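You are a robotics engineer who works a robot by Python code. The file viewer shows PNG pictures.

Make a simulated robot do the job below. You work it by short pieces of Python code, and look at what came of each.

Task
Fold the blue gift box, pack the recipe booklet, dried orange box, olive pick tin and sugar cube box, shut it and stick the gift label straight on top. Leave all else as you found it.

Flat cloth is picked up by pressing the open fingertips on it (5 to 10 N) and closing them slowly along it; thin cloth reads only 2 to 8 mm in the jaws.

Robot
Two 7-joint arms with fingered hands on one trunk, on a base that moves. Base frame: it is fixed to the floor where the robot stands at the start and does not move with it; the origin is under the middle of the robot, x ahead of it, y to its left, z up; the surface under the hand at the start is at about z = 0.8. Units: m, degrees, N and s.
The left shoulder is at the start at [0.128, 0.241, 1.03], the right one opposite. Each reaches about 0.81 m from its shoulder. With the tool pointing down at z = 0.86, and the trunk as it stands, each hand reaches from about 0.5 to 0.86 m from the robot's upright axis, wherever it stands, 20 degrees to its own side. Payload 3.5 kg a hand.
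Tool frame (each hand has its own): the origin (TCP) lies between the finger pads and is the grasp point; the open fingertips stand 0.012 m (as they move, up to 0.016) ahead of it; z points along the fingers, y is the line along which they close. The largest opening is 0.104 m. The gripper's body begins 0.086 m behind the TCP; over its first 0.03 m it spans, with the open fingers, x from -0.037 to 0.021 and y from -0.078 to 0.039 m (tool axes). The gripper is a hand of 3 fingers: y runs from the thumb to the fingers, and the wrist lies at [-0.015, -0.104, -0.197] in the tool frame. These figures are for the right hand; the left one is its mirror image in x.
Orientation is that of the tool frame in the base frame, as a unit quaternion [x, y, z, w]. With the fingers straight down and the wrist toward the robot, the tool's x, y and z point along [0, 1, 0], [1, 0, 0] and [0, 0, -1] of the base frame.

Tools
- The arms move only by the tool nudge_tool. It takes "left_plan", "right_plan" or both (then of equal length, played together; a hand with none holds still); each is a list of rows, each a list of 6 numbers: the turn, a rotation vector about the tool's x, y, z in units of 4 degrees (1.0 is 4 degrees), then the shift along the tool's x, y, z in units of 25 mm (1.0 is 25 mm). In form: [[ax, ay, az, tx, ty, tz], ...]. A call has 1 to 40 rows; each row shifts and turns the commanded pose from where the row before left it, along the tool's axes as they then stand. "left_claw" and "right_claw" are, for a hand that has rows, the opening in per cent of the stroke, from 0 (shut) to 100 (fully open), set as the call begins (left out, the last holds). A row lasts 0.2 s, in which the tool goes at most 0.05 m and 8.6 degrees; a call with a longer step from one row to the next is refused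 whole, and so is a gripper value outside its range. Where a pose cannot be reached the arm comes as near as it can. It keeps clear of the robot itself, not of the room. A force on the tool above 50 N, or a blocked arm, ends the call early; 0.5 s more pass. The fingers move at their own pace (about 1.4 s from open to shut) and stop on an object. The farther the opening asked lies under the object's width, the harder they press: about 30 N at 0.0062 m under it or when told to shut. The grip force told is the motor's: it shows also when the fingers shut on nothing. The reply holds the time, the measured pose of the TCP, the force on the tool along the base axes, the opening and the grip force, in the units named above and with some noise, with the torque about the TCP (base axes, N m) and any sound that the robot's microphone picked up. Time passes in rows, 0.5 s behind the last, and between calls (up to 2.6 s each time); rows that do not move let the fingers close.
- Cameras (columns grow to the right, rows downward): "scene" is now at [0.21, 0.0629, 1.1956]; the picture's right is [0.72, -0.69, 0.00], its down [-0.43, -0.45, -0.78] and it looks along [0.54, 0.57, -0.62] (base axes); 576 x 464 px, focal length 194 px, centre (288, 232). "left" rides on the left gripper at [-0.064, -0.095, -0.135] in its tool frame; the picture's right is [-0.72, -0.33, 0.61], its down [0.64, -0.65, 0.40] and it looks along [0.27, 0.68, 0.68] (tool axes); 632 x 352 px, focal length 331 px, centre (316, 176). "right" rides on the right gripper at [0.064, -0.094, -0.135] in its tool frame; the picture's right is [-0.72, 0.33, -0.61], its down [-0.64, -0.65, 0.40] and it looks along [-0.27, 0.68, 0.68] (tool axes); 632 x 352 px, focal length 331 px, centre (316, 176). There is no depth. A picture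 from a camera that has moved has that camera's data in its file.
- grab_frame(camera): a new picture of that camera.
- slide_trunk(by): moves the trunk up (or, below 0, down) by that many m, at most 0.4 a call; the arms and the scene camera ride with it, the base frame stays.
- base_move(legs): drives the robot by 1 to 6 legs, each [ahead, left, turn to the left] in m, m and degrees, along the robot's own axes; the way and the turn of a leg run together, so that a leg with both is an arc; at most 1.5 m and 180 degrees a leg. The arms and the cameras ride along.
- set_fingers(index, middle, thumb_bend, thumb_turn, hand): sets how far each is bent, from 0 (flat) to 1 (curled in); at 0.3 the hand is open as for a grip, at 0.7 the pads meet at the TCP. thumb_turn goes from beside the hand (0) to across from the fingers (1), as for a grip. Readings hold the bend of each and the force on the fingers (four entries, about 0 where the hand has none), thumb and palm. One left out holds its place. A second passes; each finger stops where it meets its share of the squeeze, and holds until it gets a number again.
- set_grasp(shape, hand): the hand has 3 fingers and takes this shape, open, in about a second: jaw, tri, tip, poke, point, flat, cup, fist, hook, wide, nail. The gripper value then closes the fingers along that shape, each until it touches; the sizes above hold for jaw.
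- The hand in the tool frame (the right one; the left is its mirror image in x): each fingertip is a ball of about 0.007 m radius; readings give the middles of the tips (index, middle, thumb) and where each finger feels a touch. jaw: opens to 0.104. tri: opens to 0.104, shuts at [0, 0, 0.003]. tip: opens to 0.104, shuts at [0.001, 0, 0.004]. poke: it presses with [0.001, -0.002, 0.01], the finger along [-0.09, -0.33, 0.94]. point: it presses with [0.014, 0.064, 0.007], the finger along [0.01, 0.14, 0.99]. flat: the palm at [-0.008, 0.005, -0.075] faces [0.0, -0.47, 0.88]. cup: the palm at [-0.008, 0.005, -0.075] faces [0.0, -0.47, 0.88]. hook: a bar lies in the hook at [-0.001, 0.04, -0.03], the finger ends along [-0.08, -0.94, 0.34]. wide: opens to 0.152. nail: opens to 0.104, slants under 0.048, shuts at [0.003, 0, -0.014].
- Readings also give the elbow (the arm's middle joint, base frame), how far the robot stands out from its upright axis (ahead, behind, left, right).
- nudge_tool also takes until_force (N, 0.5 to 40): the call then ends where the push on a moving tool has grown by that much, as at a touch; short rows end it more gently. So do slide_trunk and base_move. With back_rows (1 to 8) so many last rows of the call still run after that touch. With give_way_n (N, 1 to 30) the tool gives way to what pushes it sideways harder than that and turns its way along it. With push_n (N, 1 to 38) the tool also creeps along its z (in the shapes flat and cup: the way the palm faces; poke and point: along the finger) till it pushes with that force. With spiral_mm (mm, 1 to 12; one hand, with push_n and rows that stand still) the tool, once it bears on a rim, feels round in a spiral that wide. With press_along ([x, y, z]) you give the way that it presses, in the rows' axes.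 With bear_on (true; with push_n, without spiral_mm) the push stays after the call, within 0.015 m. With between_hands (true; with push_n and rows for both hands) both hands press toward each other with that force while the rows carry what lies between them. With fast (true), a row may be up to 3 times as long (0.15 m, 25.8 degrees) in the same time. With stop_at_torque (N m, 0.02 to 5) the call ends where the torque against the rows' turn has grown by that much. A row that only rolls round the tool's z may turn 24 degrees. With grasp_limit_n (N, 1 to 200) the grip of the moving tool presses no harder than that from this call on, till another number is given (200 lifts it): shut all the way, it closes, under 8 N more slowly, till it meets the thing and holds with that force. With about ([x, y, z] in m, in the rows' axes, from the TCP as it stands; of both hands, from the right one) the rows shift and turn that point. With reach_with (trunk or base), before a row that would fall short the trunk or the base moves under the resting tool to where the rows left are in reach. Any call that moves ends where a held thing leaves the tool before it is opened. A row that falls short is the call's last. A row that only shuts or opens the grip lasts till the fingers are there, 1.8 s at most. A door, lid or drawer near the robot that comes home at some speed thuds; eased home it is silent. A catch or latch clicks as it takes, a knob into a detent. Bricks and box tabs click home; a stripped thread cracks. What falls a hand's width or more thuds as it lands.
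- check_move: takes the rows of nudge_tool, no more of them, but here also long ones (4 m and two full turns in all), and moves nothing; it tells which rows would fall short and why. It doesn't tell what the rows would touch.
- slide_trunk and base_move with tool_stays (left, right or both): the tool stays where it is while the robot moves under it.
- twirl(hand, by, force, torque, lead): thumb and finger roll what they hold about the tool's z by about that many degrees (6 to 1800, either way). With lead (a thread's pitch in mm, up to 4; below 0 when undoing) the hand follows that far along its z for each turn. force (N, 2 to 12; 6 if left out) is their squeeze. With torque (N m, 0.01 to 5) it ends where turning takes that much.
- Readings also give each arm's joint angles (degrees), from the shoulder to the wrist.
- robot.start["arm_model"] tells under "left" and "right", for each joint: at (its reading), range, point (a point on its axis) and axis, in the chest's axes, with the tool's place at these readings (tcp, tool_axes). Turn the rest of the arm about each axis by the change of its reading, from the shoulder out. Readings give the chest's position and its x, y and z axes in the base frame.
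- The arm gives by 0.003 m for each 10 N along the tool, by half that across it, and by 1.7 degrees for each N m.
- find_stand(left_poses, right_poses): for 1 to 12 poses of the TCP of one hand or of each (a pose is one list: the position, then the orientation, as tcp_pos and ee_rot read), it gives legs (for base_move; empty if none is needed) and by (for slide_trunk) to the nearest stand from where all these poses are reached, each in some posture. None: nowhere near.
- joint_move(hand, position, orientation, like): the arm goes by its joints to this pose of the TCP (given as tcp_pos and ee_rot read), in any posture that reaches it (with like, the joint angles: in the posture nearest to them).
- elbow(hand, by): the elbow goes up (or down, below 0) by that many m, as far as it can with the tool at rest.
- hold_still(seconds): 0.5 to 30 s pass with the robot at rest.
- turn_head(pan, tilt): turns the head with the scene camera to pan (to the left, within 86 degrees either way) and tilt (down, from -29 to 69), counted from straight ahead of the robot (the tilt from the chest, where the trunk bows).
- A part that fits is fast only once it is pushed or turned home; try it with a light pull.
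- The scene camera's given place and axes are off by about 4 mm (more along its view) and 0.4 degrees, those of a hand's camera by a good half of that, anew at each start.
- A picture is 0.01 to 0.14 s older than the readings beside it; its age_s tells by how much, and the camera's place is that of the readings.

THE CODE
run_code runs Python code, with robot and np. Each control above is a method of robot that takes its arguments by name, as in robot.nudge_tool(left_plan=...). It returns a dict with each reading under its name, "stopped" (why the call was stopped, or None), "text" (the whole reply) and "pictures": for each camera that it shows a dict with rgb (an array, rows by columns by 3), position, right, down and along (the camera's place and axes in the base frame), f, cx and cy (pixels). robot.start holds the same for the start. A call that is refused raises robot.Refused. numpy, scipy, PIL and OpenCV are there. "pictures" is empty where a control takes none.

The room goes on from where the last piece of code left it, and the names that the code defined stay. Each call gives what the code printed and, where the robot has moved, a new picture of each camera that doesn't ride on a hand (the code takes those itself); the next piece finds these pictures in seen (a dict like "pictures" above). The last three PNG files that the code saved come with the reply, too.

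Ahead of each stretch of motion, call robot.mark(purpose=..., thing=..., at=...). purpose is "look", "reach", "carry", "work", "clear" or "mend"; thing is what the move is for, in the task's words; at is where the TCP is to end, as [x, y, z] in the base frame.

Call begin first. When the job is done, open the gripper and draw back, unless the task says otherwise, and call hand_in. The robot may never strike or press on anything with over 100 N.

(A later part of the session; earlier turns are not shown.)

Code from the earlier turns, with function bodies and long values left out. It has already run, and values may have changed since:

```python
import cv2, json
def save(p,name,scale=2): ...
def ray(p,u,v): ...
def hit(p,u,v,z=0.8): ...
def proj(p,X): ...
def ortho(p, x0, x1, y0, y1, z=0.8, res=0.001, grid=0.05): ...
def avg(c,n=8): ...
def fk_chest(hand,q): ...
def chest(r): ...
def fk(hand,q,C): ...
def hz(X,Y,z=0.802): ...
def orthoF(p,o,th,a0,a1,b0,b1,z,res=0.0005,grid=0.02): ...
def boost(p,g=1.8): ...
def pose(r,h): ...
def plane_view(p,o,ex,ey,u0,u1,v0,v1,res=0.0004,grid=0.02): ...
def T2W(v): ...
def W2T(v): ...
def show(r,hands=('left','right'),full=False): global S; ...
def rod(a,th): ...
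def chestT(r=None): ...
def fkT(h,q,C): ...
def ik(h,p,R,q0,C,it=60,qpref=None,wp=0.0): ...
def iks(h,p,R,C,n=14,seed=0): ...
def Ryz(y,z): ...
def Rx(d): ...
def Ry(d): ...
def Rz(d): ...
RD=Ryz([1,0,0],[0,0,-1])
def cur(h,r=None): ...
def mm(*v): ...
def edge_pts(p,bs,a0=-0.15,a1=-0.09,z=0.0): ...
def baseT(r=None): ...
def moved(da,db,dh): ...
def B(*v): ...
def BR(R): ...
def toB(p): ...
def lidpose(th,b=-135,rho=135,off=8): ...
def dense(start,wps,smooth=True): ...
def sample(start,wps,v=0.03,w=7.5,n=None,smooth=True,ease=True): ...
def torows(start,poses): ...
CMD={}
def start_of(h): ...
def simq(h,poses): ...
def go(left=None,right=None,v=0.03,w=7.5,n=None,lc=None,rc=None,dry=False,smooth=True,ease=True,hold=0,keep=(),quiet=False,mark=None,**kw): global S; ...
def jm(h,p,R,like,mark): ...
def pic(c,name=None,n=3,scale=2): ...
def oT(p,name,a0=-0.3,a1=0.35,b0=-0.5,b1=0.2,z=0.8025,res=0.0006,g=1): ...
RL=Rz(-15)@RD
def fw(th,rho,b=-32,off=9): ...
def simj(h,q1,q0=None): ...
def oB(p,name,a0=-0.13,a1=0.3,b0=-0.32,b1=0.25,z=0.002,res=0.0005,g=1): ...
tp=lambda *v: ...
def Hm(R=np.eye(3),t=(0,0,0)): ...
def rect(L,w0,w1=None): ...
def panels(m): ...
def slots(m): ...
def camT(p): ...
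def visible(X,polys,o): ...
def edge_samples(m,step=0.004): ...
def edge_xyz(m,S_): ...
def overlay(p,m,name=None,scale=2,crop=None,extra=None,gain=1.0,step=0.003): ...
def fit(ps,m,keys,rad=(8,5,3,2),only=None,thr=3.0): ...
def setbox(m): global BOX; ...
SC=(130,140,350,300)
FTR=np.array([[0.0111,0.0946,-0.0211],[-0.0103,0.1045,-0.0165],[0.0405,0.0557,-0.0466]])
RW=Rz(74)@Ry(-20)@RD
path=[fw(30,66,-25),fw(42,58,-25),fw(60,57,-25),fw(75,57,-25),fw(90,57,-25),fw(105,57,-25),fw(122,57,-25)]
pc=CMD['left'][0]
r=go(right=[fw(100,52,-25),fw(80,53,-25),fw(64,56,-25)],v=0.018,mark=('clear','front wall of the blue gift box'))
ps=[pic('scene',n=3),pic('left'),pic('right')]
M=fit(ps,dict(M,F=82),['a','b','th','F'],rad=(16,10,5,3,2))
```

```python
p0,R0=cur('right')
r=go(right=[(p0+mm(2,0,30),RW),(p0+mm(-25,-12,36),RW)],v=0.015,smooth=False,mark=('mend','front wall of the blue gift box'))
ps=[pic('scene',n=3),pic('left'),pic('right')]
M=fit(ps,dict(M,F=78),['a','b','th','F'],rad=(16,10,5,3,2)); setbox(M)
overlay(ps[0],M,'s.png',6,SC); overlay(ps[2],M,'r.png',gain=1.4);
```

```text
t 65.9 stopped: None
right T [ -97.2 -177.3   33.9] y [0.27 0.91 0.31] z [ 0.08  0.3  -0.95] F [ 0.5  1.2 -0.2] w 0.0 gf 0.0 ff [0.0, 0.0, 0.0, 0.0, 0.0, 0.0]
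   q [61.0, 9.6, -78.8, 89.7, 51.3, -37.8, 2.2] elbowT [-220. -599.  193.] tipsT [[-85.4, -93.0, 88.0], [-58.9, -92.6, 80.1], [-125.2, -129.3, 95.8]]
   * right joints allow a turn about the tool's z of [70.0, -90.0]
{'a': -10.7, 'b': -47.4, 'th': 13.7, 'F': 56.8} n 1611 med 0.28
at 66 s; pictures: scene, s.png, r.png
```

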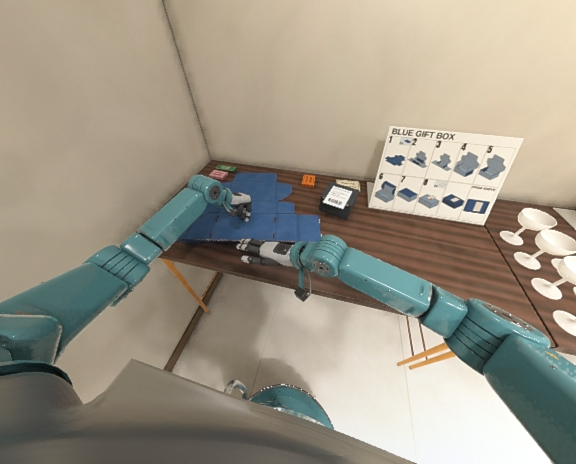

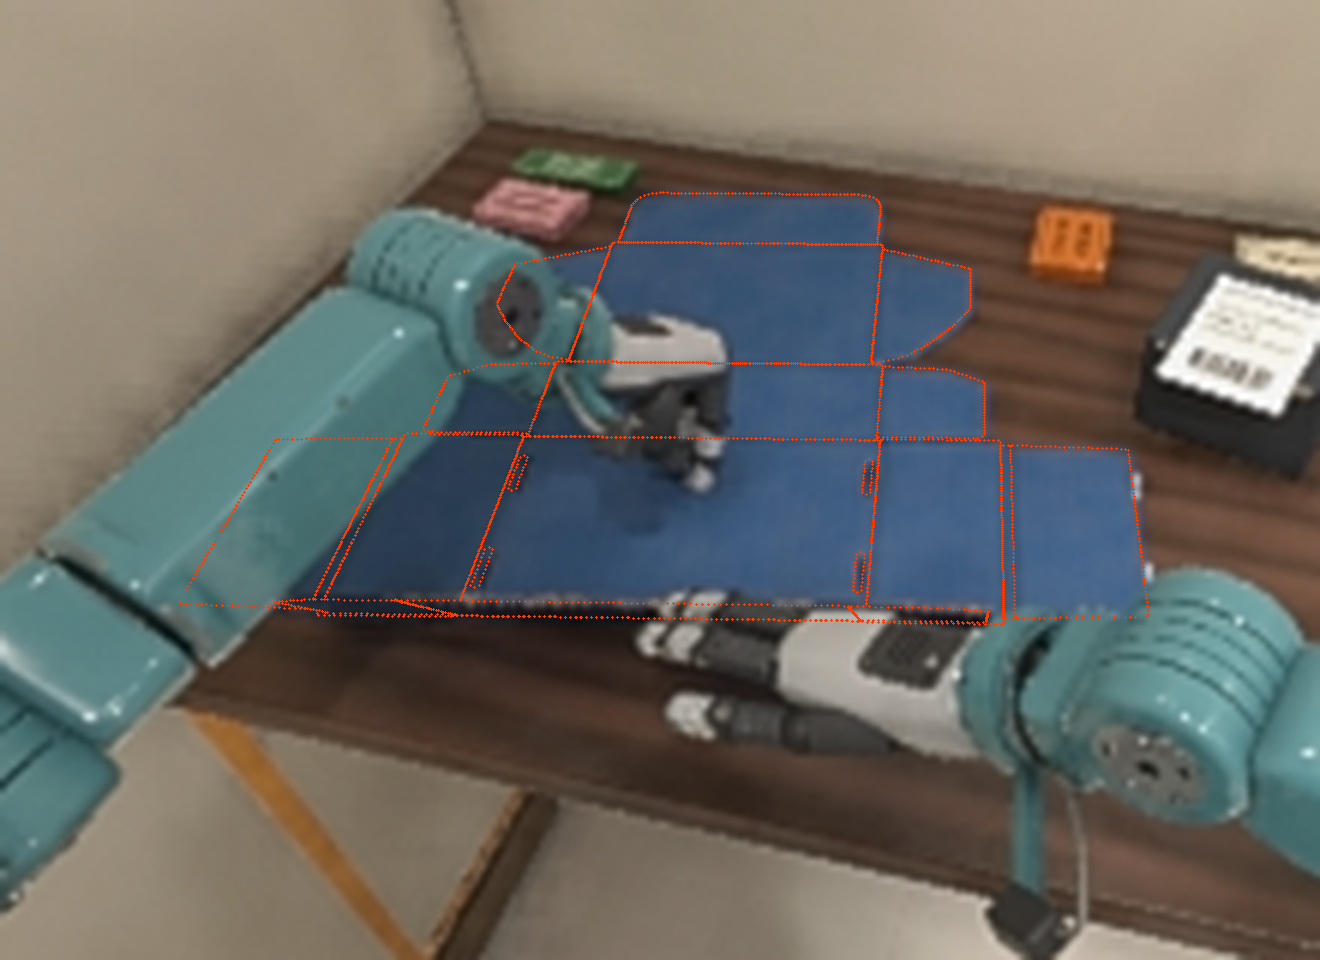

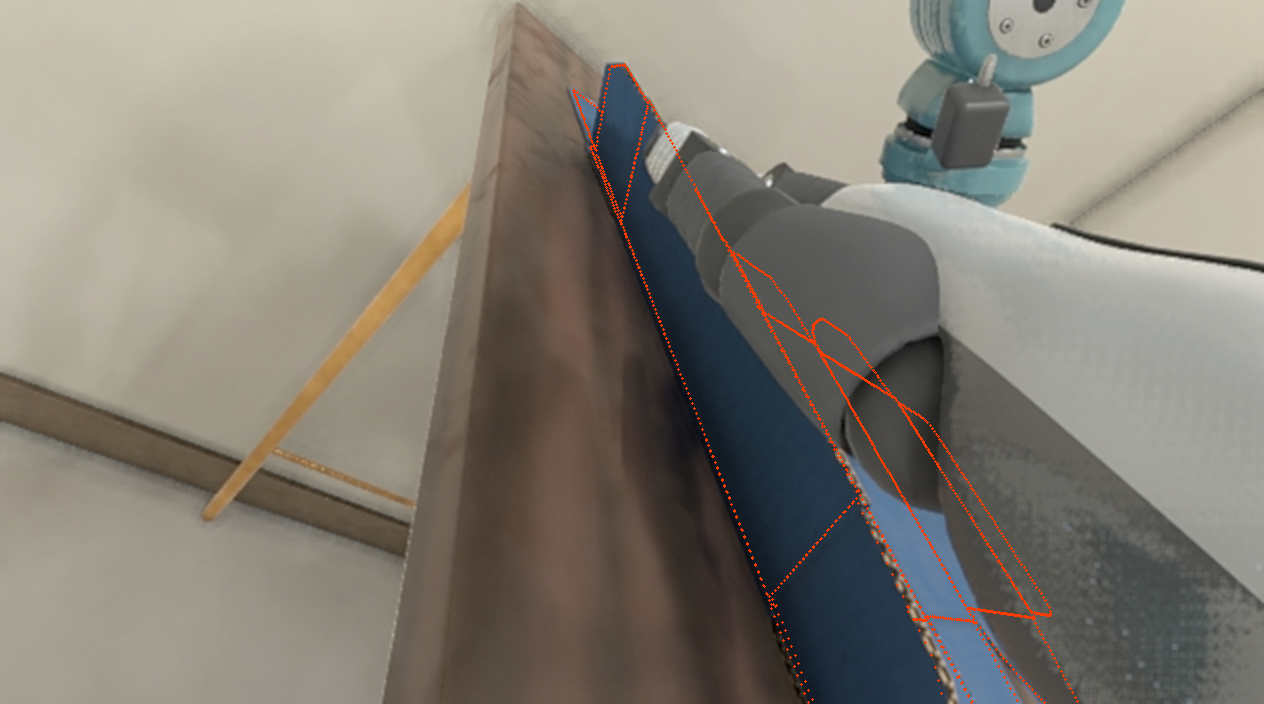

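```python
FTR=np.array([[0.0111,0.0946,-0.0211],[-0.0103,0.1045,-0.0165],[0.0405,0.0557,-0.0466]])
def fw2(th,rho,b=-52,off=9):
    R=Rz(76)@Ry(np.interp(th,[60,160],[-18,18]))@RD
    t=np.radians(th); tip=B(-(rho*np.cos(t)+off*np.sin(t)),b,1+rho*np.sin(t)-off*np.cos(t)); return tip-R@FTR[1],R
print(toB(cur('right')[0]+cur('right')[1]@FTR[1]))
pre=[(B(-64,-45,66)-RW@FTR[1],RW),(B(-56,-52,42)-RW@FTR[1],RW)]
path=pre+[fw2(t,r_) for t,r_ in [(57,50),(75,48),(95,46),(115,44),(135,44),(150,44),(162,44)]]
go(right=path,dry=True)
r=go(right=path,v=0.012,hold=3,keep=('right',),mark=('work','front wall of the blue gift box')); show(r,('left',))
ps=[pic('scene',n=3),pic('left'),pic('right')]
M=fit(ps,dict(M,F=148),['a','b','th','F'],rad=(16,10,5,3,2)); setbox(M)
overlay(ps[0],M,'s.png',6,SC); overlay(ps[1],M,'l.png',gain=1.2);
```

```text
[-58.8091 -29.3571  80.9786]
right model: err 0.1700 q [ 85. -23. -89.   6.  92. -65. -40.] elbow [-201. -435.  311.] wrist [  49. -325.  251.]
CHECK 9 rows: right hand would fall short: row 9 (row 9: joint 2 at its end (1 is at the shoulder); short by 0.006 m and 3.0 degrees; the last pose is in reach with the trunk moved by -0.05 m; with reach_with the robot looks for a place from which the rows are in reach)
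right fingertips at the last pose, as now bent (base frame): [[0.329, 0.427, 0.834], [0.353, 0.424, 0.823], [0.295, 0.401, 0.868]]
CHECK 15 rows: right hand would fall short: row 15 (row 15: joint 2 at its end (1 is at the shoulder); short by 0.006 m and 3.0 degrees; the last pose is in reach with the trunk moved by -0.05 m; with reach_with the robot looks for a place from which the rows are in reach)
right fingertips at the last pose, as now bent (base frame): [[0.329, 0.427, 0.834], [0.353, 0.424, 0.823], [0.295, 0.401, 0.868]]
Traceback (most recent call last):
  File "code37", line 10, in <module>
    r=go(right=path,v=0.012,hold=3,keep=('right',),mark=('work','front wall of the blue gift box')); show(r,('left',))
  File "code11", line 45, in go
    if not dry: raise RuntimeError('out of reach')
                ^^^^^^^^^^^^^^^^^^^^^^^^^^^^^^^^^^
RuntimeError: out of reach
at 66 s; pictures: scene
```

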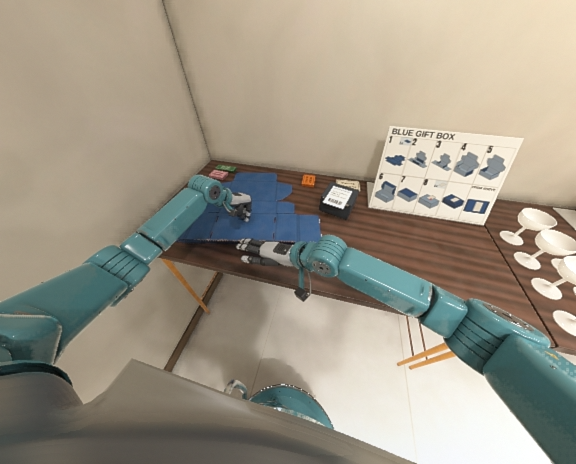

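```python
def fw2(th,rho,b=-62,off=9):
    R=Rz(np.interp(th,[60,160],[76,62]))@Ry(np.interp(th,[60,160],[-18,4]))@RD
    t=np.radians(th); tip=B(-(rho*np.cos(t)+off*np.sin(t)),b,1+rho*np.sin(t)-off*np.cos(t)); return tip-R@FTR[1],R
pre=[(B(-64,-48,66)-RW@FTR[1],RW),(B(-56,-60,42)-RW@FTR[1],RW)]
path=pre+[fw2(t,r_) for t,r_ in [(57,50),(75,48),(95,46),(115,44),(135,44),(150,44),(162,44)]]
go(right=path,dry=True)
r=go(right=path,v=0.012,hold=3,keep=('right',),mark=('work','front wall of the blue gift box')); show(r,('left',))
ps=[pic('scene',n=3),pic('left'),pic('right')]
M=fit(ps,dict(M,F=148),['a','b','th','F'],rad=(16,10,5,3,2)); setbox(M)
overlay(ps[0],M,'s.png',6,SC); overlay(ps[1],M,'l.png',gain=1.2);
```

```text
right model: err 0.0000 q [ 75.  -8. -84.  57.  64. -52.   3.] elbow [-189. -511.  257.] wrist [ -46. -274.  219.]
CHECK 8 rows: every row is in reach
right fingertips at the last pose, as now bent (base frame): [[0.331, 0.421, 0.833], [0.355, 0.415, 0.822], [0.289, 0.397, 0.858]]
t 69.6 stopped: None
right T [ -19.5 -186.    20.3] y [ 0.44  0.89 -0.03] z [-0.01 -0.03 -1.  ] F [-10.8  -6.7  10.3] w 0.0 gf 0.0 ff [0.0, 16.6, 0.1, 0.0, 0.0, 0.1]
   q [75.3, -5.8, -84.5, 59.7, 64.4, -49.9, 2.4] elbowT [-187. -520.  255.] tipsT [[12.8, -92.9, 41.9], [33.9, -92.1, 36.4], [-30.0, -116.5, 64.5]]
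   * left_mean force [3.52, 2.33, 14.85]
   * right_mean force [-10.79, -8.56, 10.02]
   * right_touch [None, [-0.0102, 0.1136, -0.0205], None]
   * right joints allow a turn about the tool's z of [60.0, -30.0]
t 69.6 stopped: None
left T [ 94.8 -26.2  12. ] y [ 0.97 -0.25  0.01] z [ 0.01 -0.01 -1.  ] F [ 4.1  1.5 14.2] w 0.0 gf 30.0 ff [0.1, 0.0, 0.0, 0.1, 0.0, 0.0]
   q [46.9, 34.3, -28.3, 74.2, 44.7, -60.5, -1.2] elbowT [-281.   62.  189.] tipsT [[92.3, -31.7, 10.3], [98.5, -13.7, 9.6], [95.1, -23.0, 12.1]]
   * left_mean force [3.52, 2.33, 14.85]
   * right_mean force [-10.79, -8.56, 10.02]
   * right_touch [None, [-0.0102, 0.1136, -0.0205], None]
   * right joints allow a turn about the tool's z of [60.0, -30.0]
{'a': -11.0, 'b': -48.7, 'th': 14.6, 'F': 141.3} n 1395 med 0.3
at 70 s; pictures: scene, s.png, l.png
```

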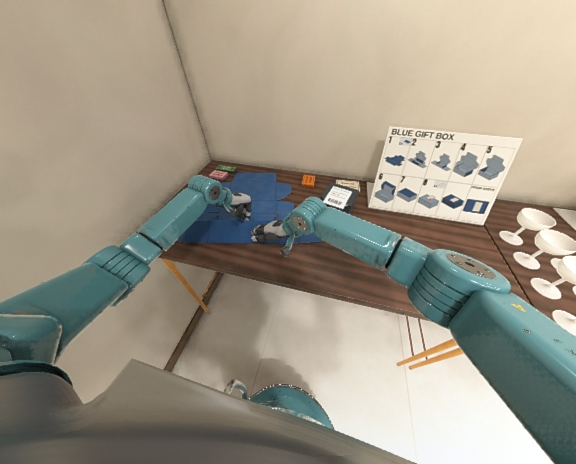

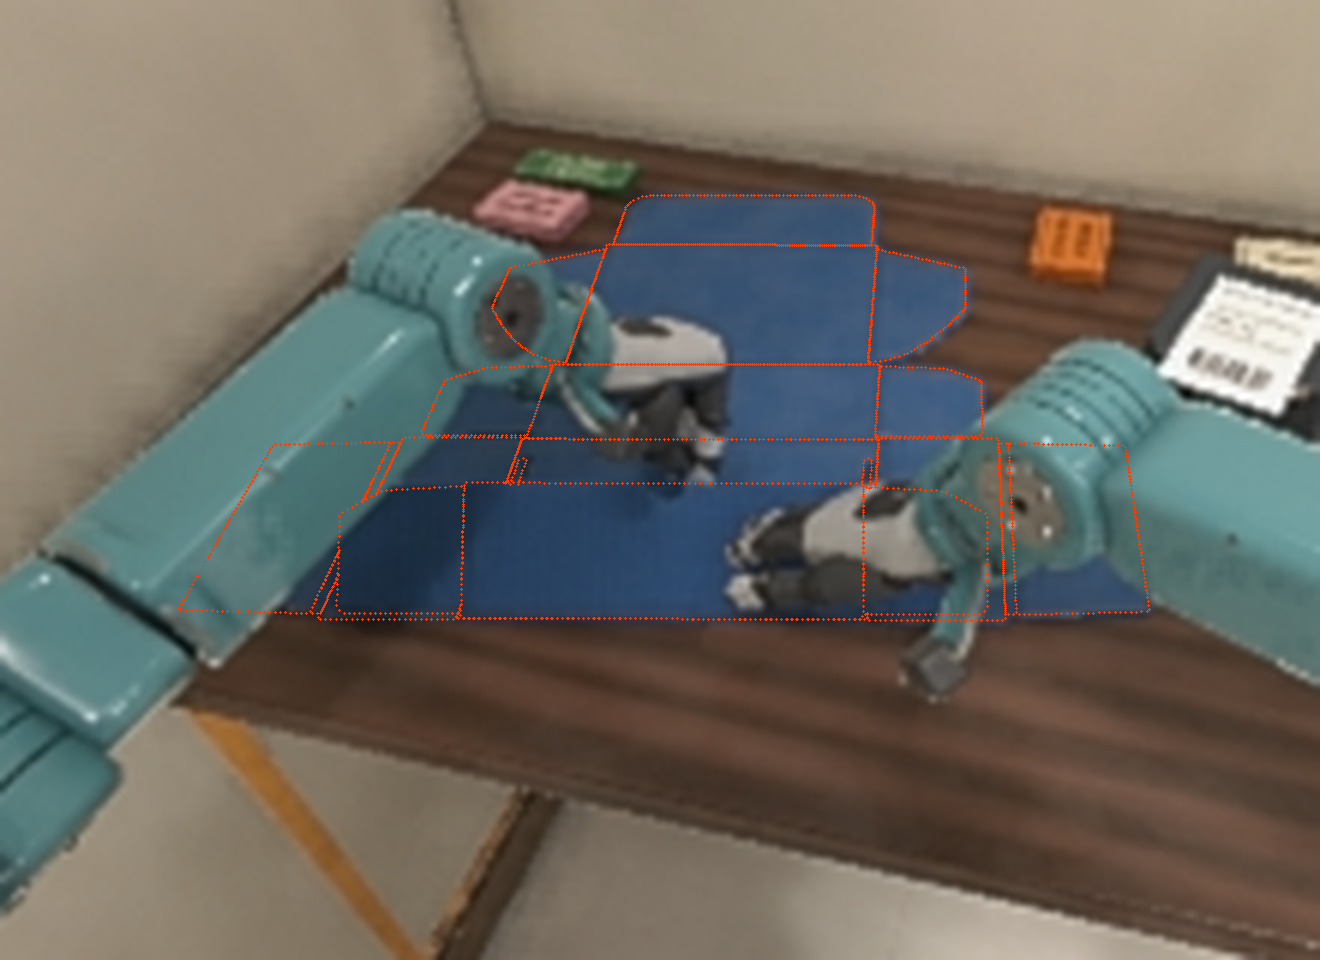

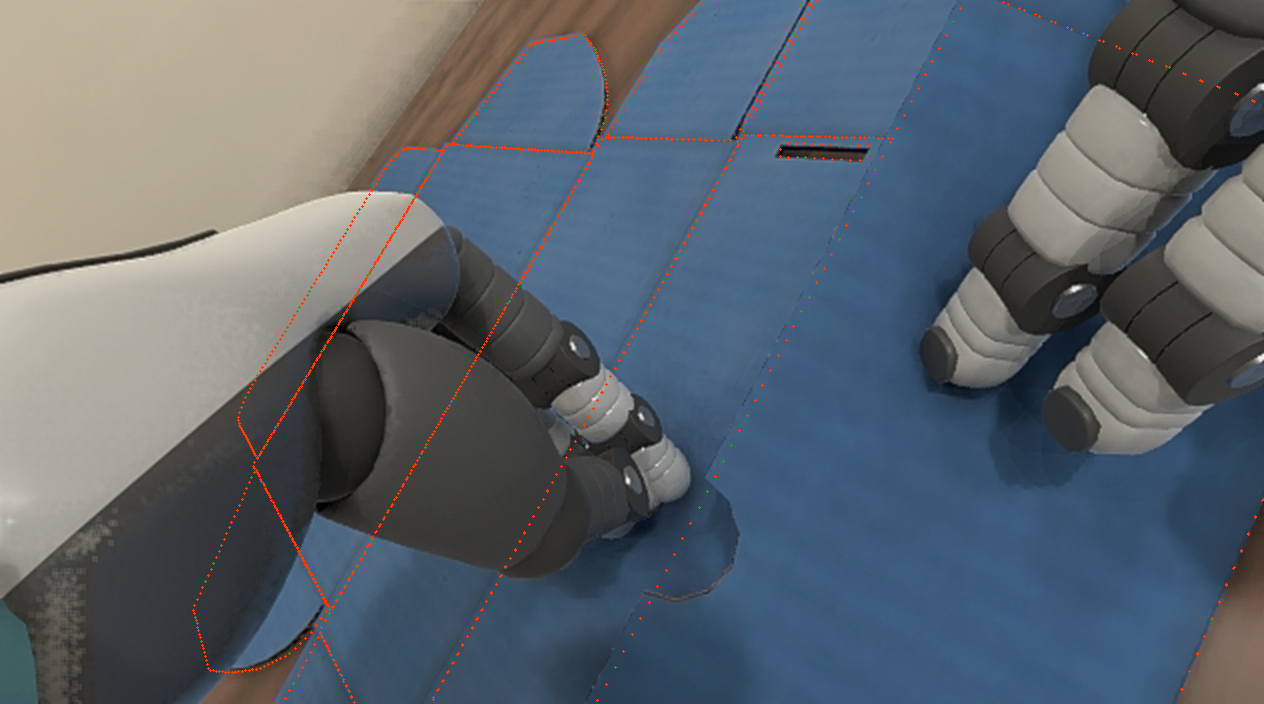

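```python
r=robot.hold_still(seconds=3); show(r,('right',))
r=go(right=[fw2(135,42),fw2(110,42),fw2(85,45),fw2(60,50),fw2(42,58)],v=0.018,mark=('clear','front wall of the blue gift box'))
ps=[pic('scene',n=3),pic('left'),pic('right')]
M=fit(ps,dict(M,F=70),['a','b','th','F'],rad=(16,10,5,3,2)); setbox(M)
overlay(ps[0],M,'s.png',6,SC); overlay(ps[2],M,'r.png',gain=1.4);
```

```text
t 72.7 stopped: None
right T [ -18.8 -184.3   21.5] y [ 0.44  0.9  -0.04] z [-0.01 -0.04 -1.  ] F [-10.4  -3.    8.6] w 0.0 gf 0.0 ff [0.0, 14.2, 0.0, 0.0, 0.0, 0.0]
   q [75.4, -6.3, -84.6, 59.3, 64.6, -50.1, 1.9] elbowT [-185. -518.  256.] tipsT [[13.1, -90.9, 42.7], [39.7, -91.7, 38.6], [-29.6, -114.6, 65.4]]
   * left_mean force [4.87, 1.56, 14.92]
   * right_mean force [-11.2, -4.32, 8.99]
   * right_touch [None, [-0.0151, 0.1138, -0.0195], None]
t 74.6 stopped: None
right T [ -75.6 -210.9  -13.6] y [0.23 0.93 0.3 ] z [ 0.07  0.29 -0.95] F [ 0.4 -0.3  0.3] w 0.0 gf 0.0 ff [0.0, 0.0, 0.1, 0.0, 0.1, 0.0]
   q [63.3, 12.9, -85.5, 81.9, 67.3, -27.7, -13.8] elbowT [-216. -618.  198.] tipsT [[-67.6, -125.5, 39.6], [-42.1, -121.4, 36.7], [-105.3, -163.1, 47.5]]
   * right joints allow a turn about the tool's z of [80.0, 0.0]
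{'a': -5.8, 'b': -49.0, 'th': 14.9, 'F': 76.3} n 1675 med 0.26
at 75 s; pictures: scene, s.png, r.png
```

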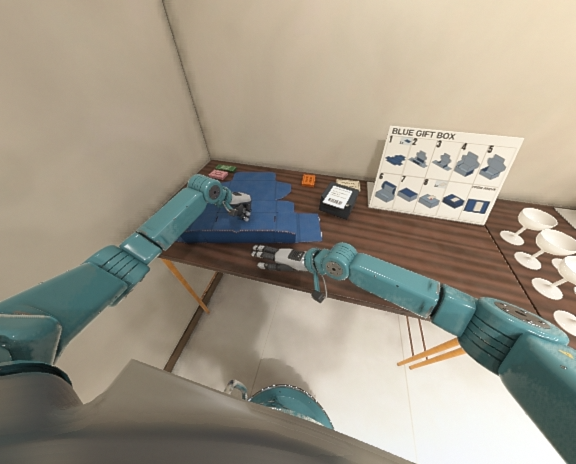

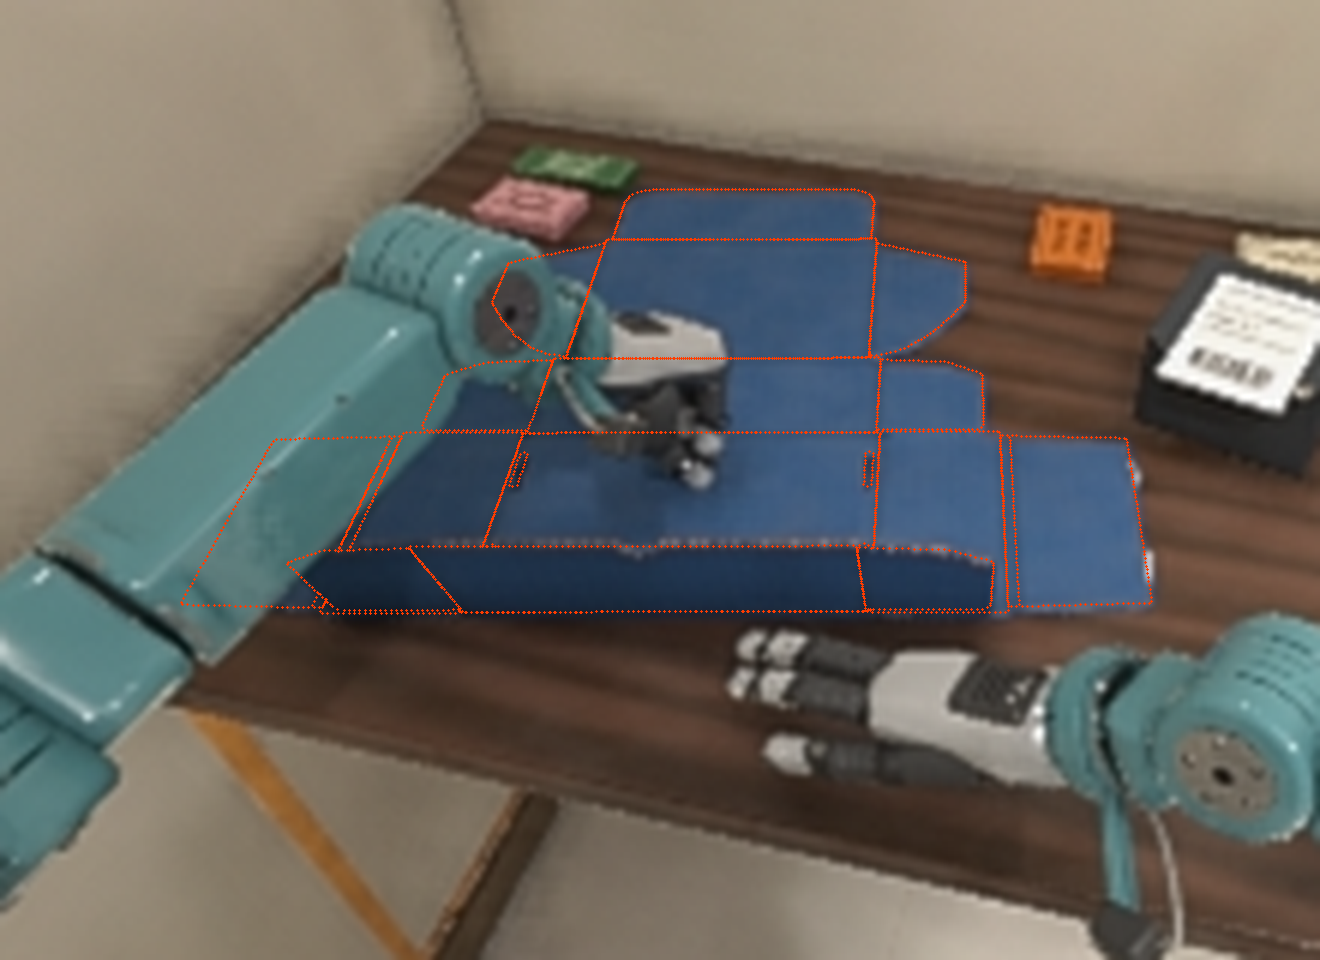

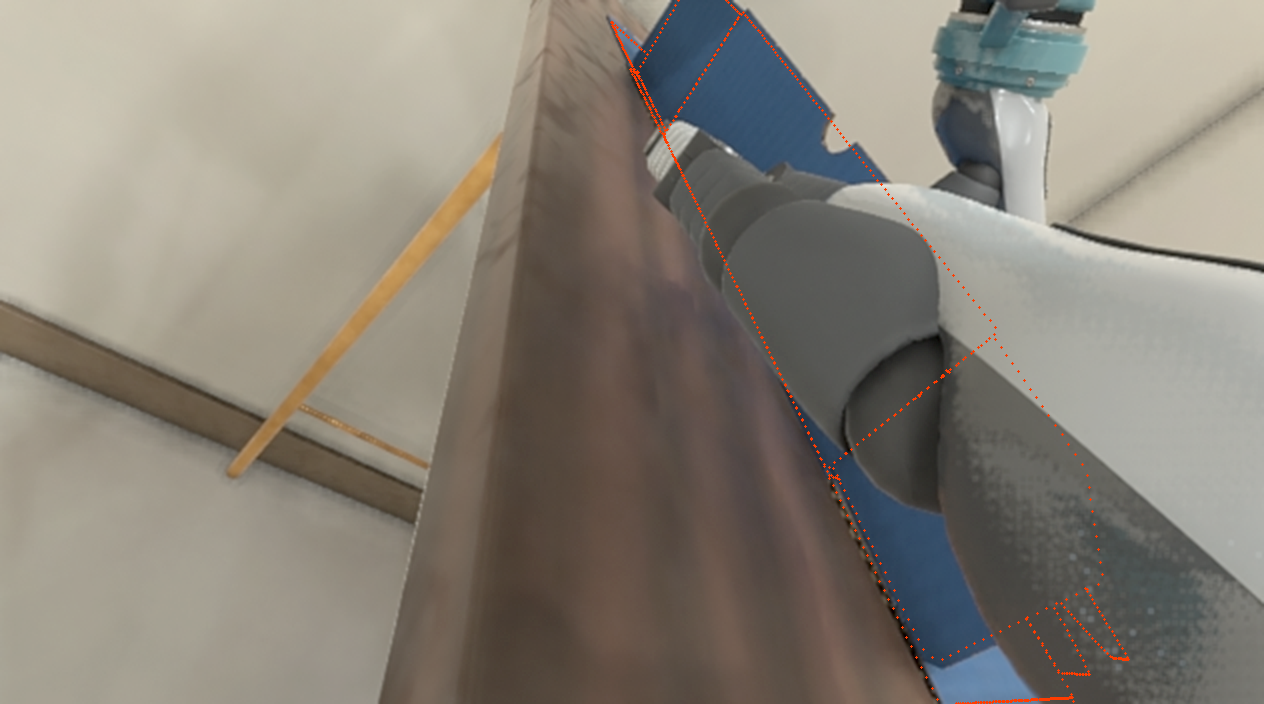

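```python
def pinch_pose(m,bp,lean,rho=60):
    t=np.radians(m['F']); Rb=Rz(m['th'])
    return mm(m['a'],m['b'],2.3)+Rb@mm(-rho*np.cos(t),bp,rho*np.sin(t)), Rb@Ry(-lean)@RD
Mf=dict(M,a=-184,b=-155,th=0.7)
for h in ['left','right']:
  for bp in [-80,-40,40,85]:
    for lean in [0,10]:
        a_=pinch_pose(M,bp,lean); b_=pinch_pose(Mf,bp,lean); st=start_of(h)
        ps=sample(st,[(st[0]+mm(0,0,100),st[1]),(a_[0]+mm(0,0,50),a_[1]),a_,b_],0.045,8)
        ck=robot.check_move(**{h+'_plan':torows(st,ps)}); print(h,bp,lean,len(ps),ck['text'].split('\n')[0][:170])
```

```text
left -80 0 14 every row is in reach
left -80 10 14 left hand would fall short: row 13, 14 (row 13: joint 4 at its end (1 is at the shoulder); short by 0.011 m and 0.0 degrees; the last pose is in reach with the trunk move
left -40 0 14 left hand would fall short: row 13, 14 (row 13: joint 4 at its end (1 is at the shoulder); short by 0.022 m and 1.0 degrees; the last pose is in reach with the trunk move
left -40 10 14 left hand would fall short: row 12, 13, 14 (row 12: joint 4 at its end (1 is at the shoulder); short by 0.005 m and 0.0 degrees; the last pose is in reach with the trunk 
left 40 0 13 left hand would fall short: row 12, 13 (row 12: joint 4 at its end (1 is at the shoulder); short by 0.037 m and 2.0 degrees; the last pose is in reach with the trunk move
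left 40 10 13 left hand would fall short: row 11, 12, 13 (row 11: joint 4 at its end (1 is at the shoulder); short by 0.015 m and 1.0 degrees; the last pose is in reach with the trunk 
left 85 0 13 left hand would fall short: row 12, 13 (row 12: joint 4 at its end (1 is at the shoulder); short by 0.029 m and 1.0 degrees; the last pose is in reach with the trunk move
left 85 10 13 left hand would fall short: row 11, 12, 13 (row 11: joint 4 at its end (1 is at the shoulder); short by 0.005 m and 0.0 degrees; the last pose is in reach with the trunk 
right -80 0 18 right hand would fall short: row 12 (row 12: joint 2 at its end (1 is at the shoulder); short by 0.03 m and 0.0 degrees; another posture of the arm reaches the last pose;
right -80 10 18 right hand would fall short: row 17, 18 (row 17: the arm would meet the robot's body; short by 0.004 m and 0.0 degrees; the last pose is in reach with the trunk moved by 
right -40 0 18 right hand would fall short: row 10, 11, 12 (row 10: joint 2 at its end (1 is at the shoulder); short by 0.005 m and 2.0 degrees; another posture of the arm reaches the l
right -40 10 17 right hand would fall short: row 10, 11, 17 (row 10: joint 2 at its end (1 is at the shoulder); short by 0.004 m and 3.0 degrees; the last pose is in reach with the trunk
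right 40 0 17 right hand would fall short: row 8, 9, 10 (row 8: the arm would meet the other arm; short by 0.029 m and 6.0 degrees; no clear posture reaches the last pose from here; it
right 40 10 17 right hand would fall short: row 8, 9, 10 (row 8: the arm would meet the other arm; short by 0.034 m and 7.0 degrees; no clear posture reaches the last pose from here; it
right 85 0 17 right hand would fall short: row 7, 8, 9, 10, 11 (row 7: the arm would meet the other arm; short by 0.013 m and 2.0 degrees; no clear posture reaches the last pose from h
right 85 10 17 right hand would fall short: row 7, 8, 9, 10 (row 7: the arm would meet the other arm; short by 0.016 m and 3.0 degrees; no clear posture reaches the last pose from here;
at 75 s; pictures: scene
```

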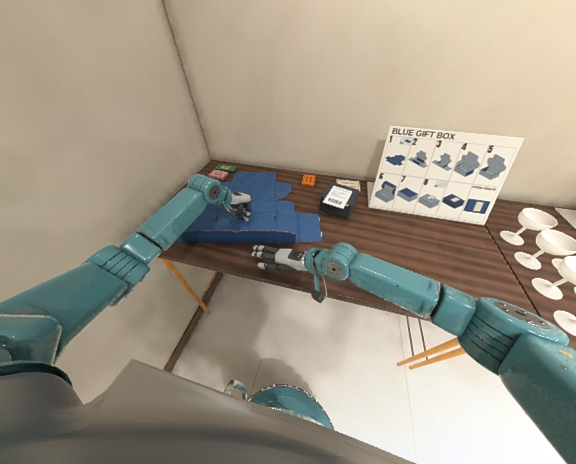

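```python
def trunked(dz,C=None):
    c,R=C or chestT(); b,h=baseT(); f=Rz(h)[:,0]
    return c+f*(-dz*0.39)+np.array([0,0,dz]), Rz(h)@Ry(-dz*63)@Rz(-h)@R
FD=np.array([0,0.88,0.47]); FD/=np.linalg.norm(FD); FN=np.array([0,-FD[2],FD[1]])
def Rflat(f,n):
    # f: finger direction, n: the way the palm faces
    f=np.array(f,float); f/=np.linalg.norm(f); n=np.array(n,float); n-=f*(n@f); n/=np.linalg.norm(n)
    return np.stack([np.cross(f,n),f,n],1)@np.stack([np.cross(FD,FN),FD,FN],1).T
def bw(th,rho=52,b=-98,off=8):
    roll=np.interp(th,[0,45,90,140],[12,32,72,118]); sl=np.interp(th,[0,45,90,140],[15,13,8,12]); yw=np.interp(th,[0,45,90,140],[8,6,0,-4])
    s,y_=np.radians(sl),np.radians(yw); R=BR(Rflat([np.sin(y_)*np.cos(s),np.cos(y_)*np.cos(s),-np.sin(s)],[-np.sin(np.radians(roll)),0,np.cos(np.radians(roll))]))
    t=np.radians(th); tip=B(154+rho*np.cos(t)+off*np.sin(t),b,1+rho*np.sin(t)-off*np.cos(t)); return tip-R@FTR[1],R
setbox(Mf)
for dz in [0,-0.07]:
    C=trunked(dz); print('dz',dz)
    for q,pts in iks('right',*bw(35),C):
        print(np.round(q),np.round(pts[3]*1000),np.round(pts[5]*1000))
        for th in [60,90,115,140]:
            q,e,pts=ik('right',*bw(th),q,C); print('    ',th,np.round(q),round(e,4),np.round(pts[3]*1000),np.round(pts[5]*1000))
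setbox(M)
```

```text
dz 0
dz -0.07
[ 44.   5. -21.  63. 113. -80.  62.] [-255. -594.   57.] [  15. -527.   34.]
     60 [ 48.   5. -22.  61. 112. -88.  47.] 0.0 [-242. -595.   67.] [  29. -526.   51.]
     90 [ 51.   6. -25.  60. 110. -96.  23.] 0.0 [-230. -598.   78.] [  39. -520.   69.]
     115 [ 51.   8. -28.  69. 103. -97.   9.] 0.0 [-232. -609.   77.] [  30. -514.  100.]
     140 [ 50.  11. -30.  77.  95. -97.  -6.] 0.0 [-237. -619.   74.] [  14. -505.  121.]
[  45.    7.  -24.   63.  -63.   79. -119.] [-253. -602.   59.] [  15. -527.   34.]
     60 [  48.    7.  -25.   61.  -65.   87. -134.] 0.0 [-240. -602.   69.] [  29. -526.   51.]
     90 [  51.    6.  -25.   60.  -70.   96. -157.] 0.0 [-230. -597.   78.] [  39. -520.   69.]
     115 [  49.    5.  -22.   69.  -82.  101. -170.] 0.0 [-236. -594.   72.] [  30. -513.  100.]
     140 [  48.    7.  -25.   77.  -90.  101. -172.] 0.0851 [-242. -602.   68.] [  15. -504.  121.]
[  89.   19. -125.   63. -140.  -68.   11.] [-155. -656.  214.] [  15. -527.   34.]
     60 [  92.   18. -128.   61. -145.  -74.   -1.] 0.0 [-149. -650.  228.] [  29. -526.   51.]
     90 [  96.   16. -132.   60. -151.  -78.  -23.] 0.0 [-143. -639.  245.] [  39. -520.   69.]
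     115 [ 104.   16. -137.   69. -156.  -70.  -42.] 0.0 [-139. -642.  281.] [  30. -513.  100.]
     140 [ 110.   15. -141.   77. -159.  -60.  -61.] 0.0 [-139. -642.  311.] [  14. -505.  121.]
at 75 s; pictures: none, as the robot has not moved
```

```python
def Rpu(roll,sl,yw):
    s,y_=np.radians(sl),np.radians(yw); return Rflat([np.sin(y_)*np.cos(s),np.cos(y_)*np.cos(s),-np.sin(s)],[-np.sin(np.radians(roll)),0,np.cos(np.radians(roll))])
def tipR(t,R,i=1): return (np.asarray(t)-R@FTR[i],R)
pr,Rr=cur('right')
Rw=[tipR(mm(-55,-230,70),Rpu(165,12,12)),tipR(mm(-45,-340,110),Rpu(110,14,10)),tipR(mm(-25,-400,130),Rpu(55,18,8)),tipR(mm(-10,-420,125),Rpu(10,22,8))]
pl,Rl=cur('left'); pp=pinch_pose(dict(M,F=80),-80,0,60)
off=start_of('left')[0]-pl
Lw=[(pl+mm(0,0,40),Rl),(pl+mm(-15,-15,95),Rz(-5)@RD),(pp[0]+mm(0,0,50),pp[1])]
go(left=Lw,right=Rw,dry=True)
```

```text
left model: err 0.0000 q [  48.   30.  -37.  113.   19. -102.   54.] elbow [-270.   40.  179.] wrist [-100. -141.  309.]
right model: err 0.0000 q [ 48.  46. -49.  81. 153. -64.  73.] elbow [-304. -778.  208.] wrist [ -41. -691.  170.]
CHECK 26 rows: every row is in reach
left fingertips at the last pose, as now bent (base frame): [[0.32, 0.379, 0.909], [0.315, 0.398, 0.909], [0.319, 0.389, 0.911]]
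right fingertips at the last pose, as now bent (base frame): [[0.345, 0.082, 0.93], [0.322, 0.093, 0.923], [0.369, 0.039, 0.952]]
at 75 s; pictures: scene
```

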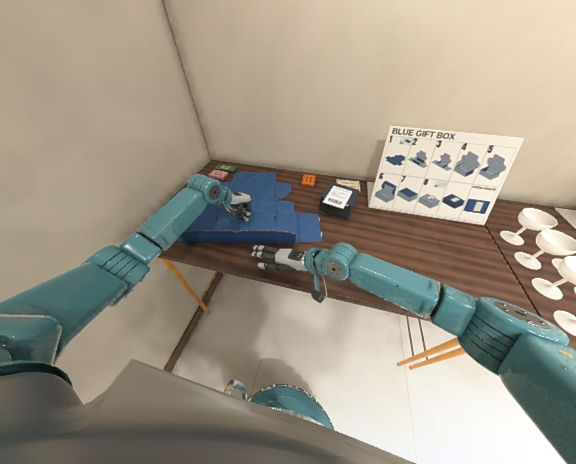

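```python
robot.mark(purpose='reach',thing='front wall of the blue gift box',at=[float(x) for x in T2W(Lw[-1][0])])
p0,R0=start_of('left')
r=go(left=[(p0+mm(0,0,25),R0)],n=1,keep=('left',),quiet=True)
r=go(left=Lw,right=Rw,w=8,lc=35)
ps=[pic('scene',n=3),pic('left'),pic('right')]
M=fit(ps,M,['a','b','th','F'],rad=(8,5,3,2)); setbox(M)
overlay(ps[0],M,'s.png',5,(130,120,440,330)); overlay(ps[1],M,'l.png',gain=1.2); overlay(ps[2],M,'r.png',gain=1.2);
```

```text
t 81.3 stopped: None
left T [   5.9 -129.4  110.2] y [0.97 0.26 0.  ] z [ 0. -0. -1.] F [-0.8 -0.1 -0.1] w 0.0361 gf 0.1 ff [0.1, 0.0, 0.0, 0.1, 0.0, 0.0]
   q [46.3, 27.6, -33.8, 113.1, 16.7, -103.2, 50.9] elbowT [-269.   28.  171.] tipsT [[31.3, -129.0, 105.6], [26.8, -112.7, 106.1], [-19.9, -136.1, 107.9]]
right T [ -19.9 -472.1  218.4] y [ 0.18  0.63 -0.76] z [-0.05  0.78  0.63] F [ 0.5  0.2 -0.3] w 0.0 gf 0.0 ff [0.0, 0.0, 0.1, 0.0, 0.1, 0.0]
   q [42.7, 42.3, -38.4, 81.4, 144.5, -65.9, 78.6] elbowT [-310. -765.  190.] tipsT [[11.1, -431.7, 131.3], [-11.1, -420.1, 124.2], [32.1, -475.9, 153.7]]
   * left joints allow a turn about the tool's z of [210.0, -20.0]
   * right joints allow a turn about the tool's z of [60.0, -160.0]
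{'a': -9.1, 'b': -47.9, 'th': 15.0, 'F': 79.2} n 2284 med 0.28
at 81 s; pictures: scene, s.png, l.png, r.png
```

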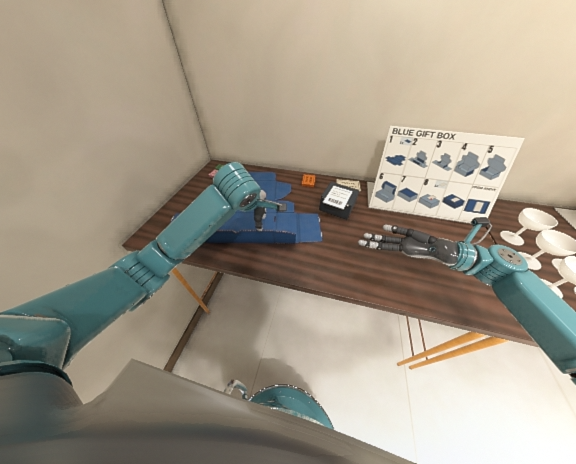

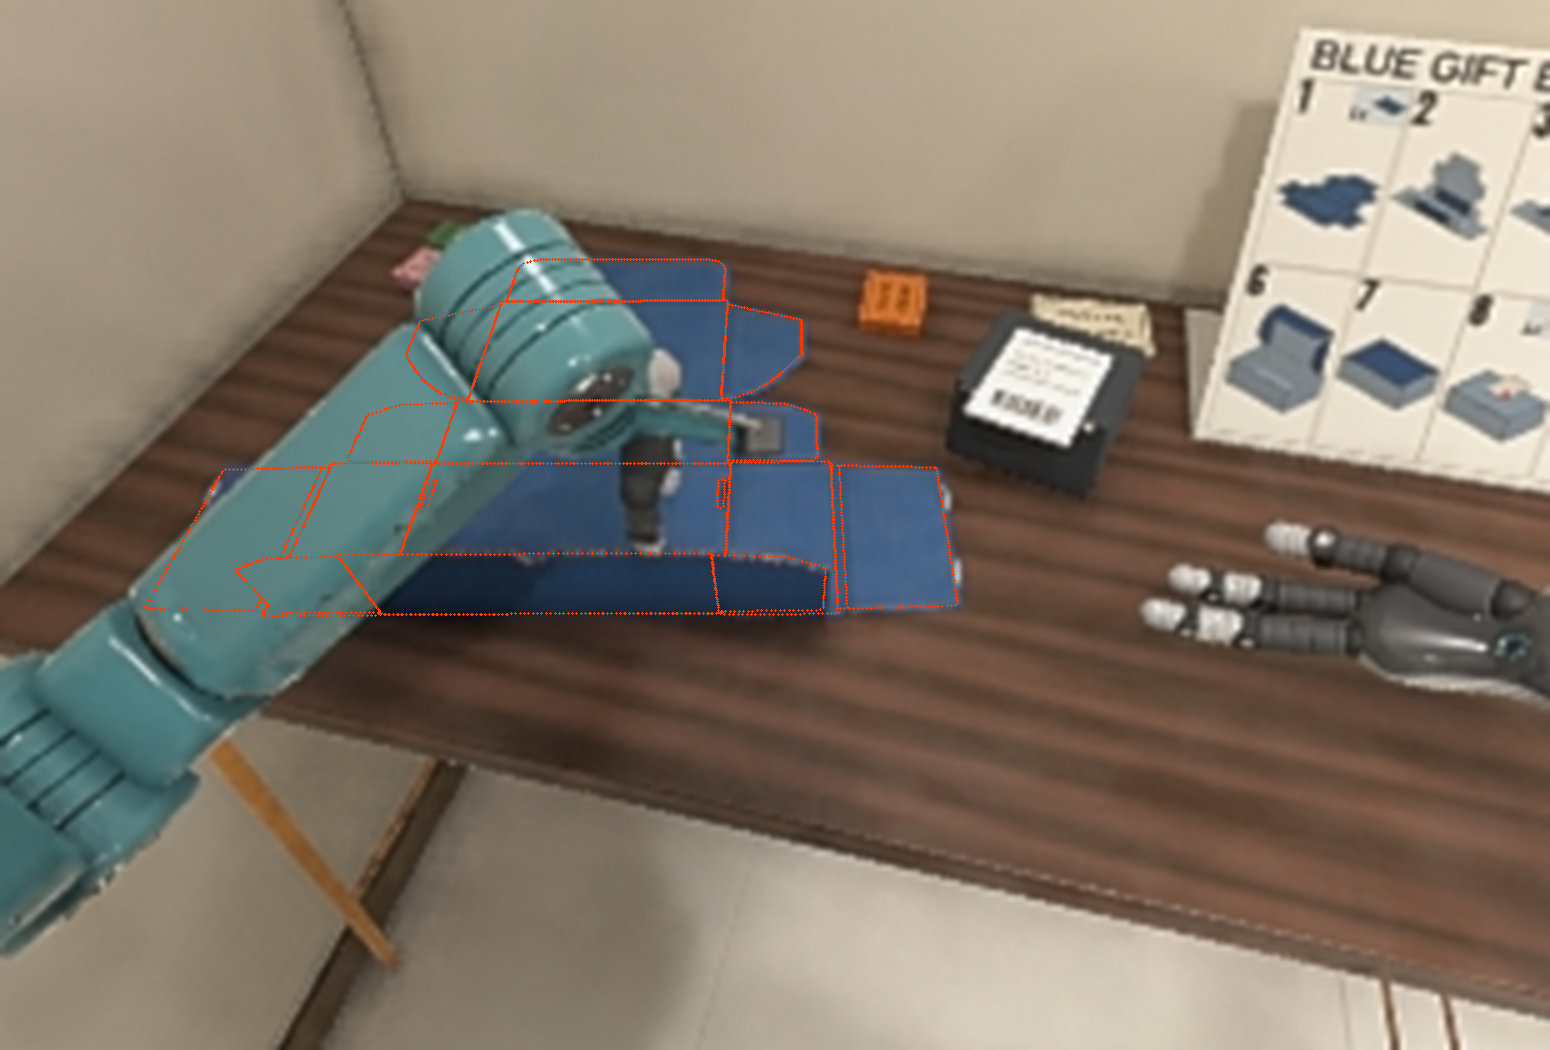

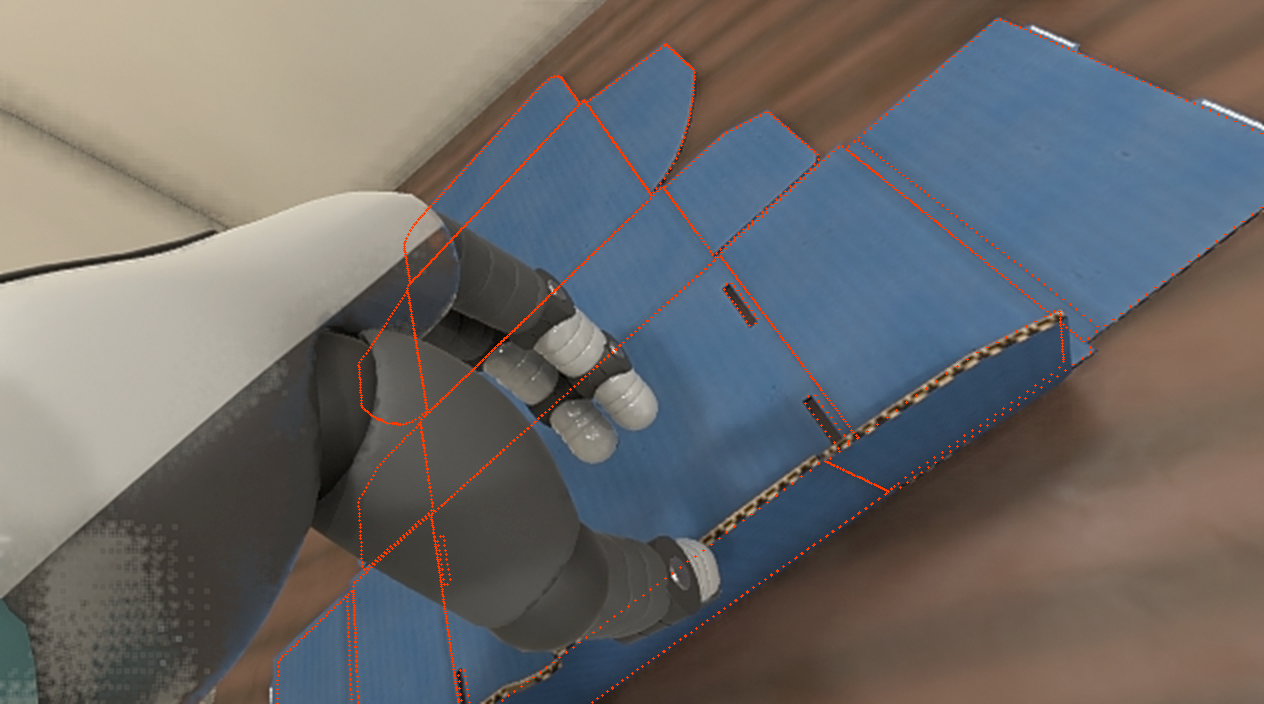

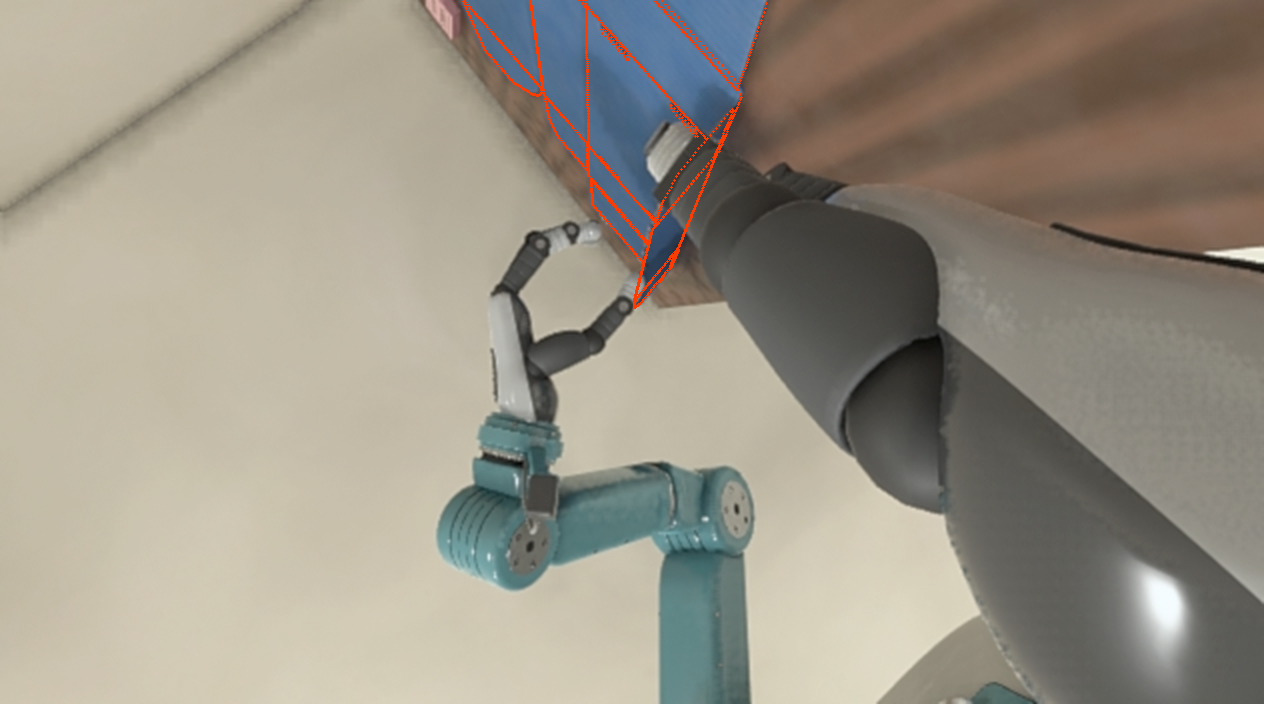

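```python
OBS={'orange':[(375,-178),(375,-237),(460,-237),(460,-178)],'disp':[(232,-280),(202,-402),(350,-435),(378,-305)],'pink':[(325,188),(325,265),(385,265),(385,188)],'green':[(398,168),(398,275),(450,275),(450,168)]}
def clear(m):
    X,_=edge_xyz(m,edge_samples(m,0.008)); return {k:round(min(-cv2.pointPolygonTest(np.float32(v),(float(x[0]*1000),float(x[1]*1000)),True) for x in X)) for k,v in OBS.items()}
way=[dict(M,a=a,b=b,th=t) for a,b,t in [(-50,-50,12.5),(-95,-66,9),(-150,-112,3.5),(-184,-155,0.7)]]
for m in [M]+way: print(clear(m))
pp=pinch_pose(dict(M,F=80),-80,0,60)
r=go(left=[pp],v=0.02,mark=('reach','front wall of the blue gift box'),quiet=True)
r=robot.nudge_tool(left_plan=[[0]*6],left_claw=0,grasp_limit_n=18); show(r,('left',))
ps=[pic('scene',n=3),pic('left'),pic('right')]
M=fit(ps,M,['a','b','th','F'],rad=(8,5,3,2)); setbox(M)
overlay(ps[1],M,'l.png',gain=1.2);
```

```text
{'orange': 47, 'disp': 25, 'pink': 17, 'green': 5}
{'orange': 55, 'disp': 72, 'pink': 42, 'green': 37}
{'orange': 81, 'disp': 86, 'pink': 84, 'green': 91}
{'orange': 64, 'disp': 24, 'pink': 169, 'green': 186}
{'orange': 100, 'disp': 27, 'pink': 228, 'green': 256}
t 84.4 stopped: None
left T [   1.2 -127.1   62.7] y [0.97 0.26 0.  ] z [ 0. -0. -1.] F [ 0.8 -0.7 -0.8] w 0.0002 gf 18.5 ff [3.0, 3.6, 0.0, 0.0, 6.8, 0.1]
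   q [40.8, 29.1, -36.1, 111.4, 13.8, -95.8, 53.0] elbowT [-296.   38.  153.] tipsT [[8.3, -131.3, 58.3], [4.3, -115.6, 58.1], [-6.8, -128.9, 59.9]]
   * left_mean force [-0.07, 0.1, 0.19]
   * left_touch [[-0.0057, 0.0006, 0.0049], [0.011, 0.0017, 0.0046], [0.0, -0.0025, 0.0017]]
   * right_mean force [0.02, -0.05, 0.11]
   * left joints allow a turn about the tool's z of [210.0, -70.0]
{'a': -8.7, 'b': -47.7, 'th': 15.1, 'F': 78.9} n 2358 med 0.25
at 85 s; pictures: scene, l.png
```

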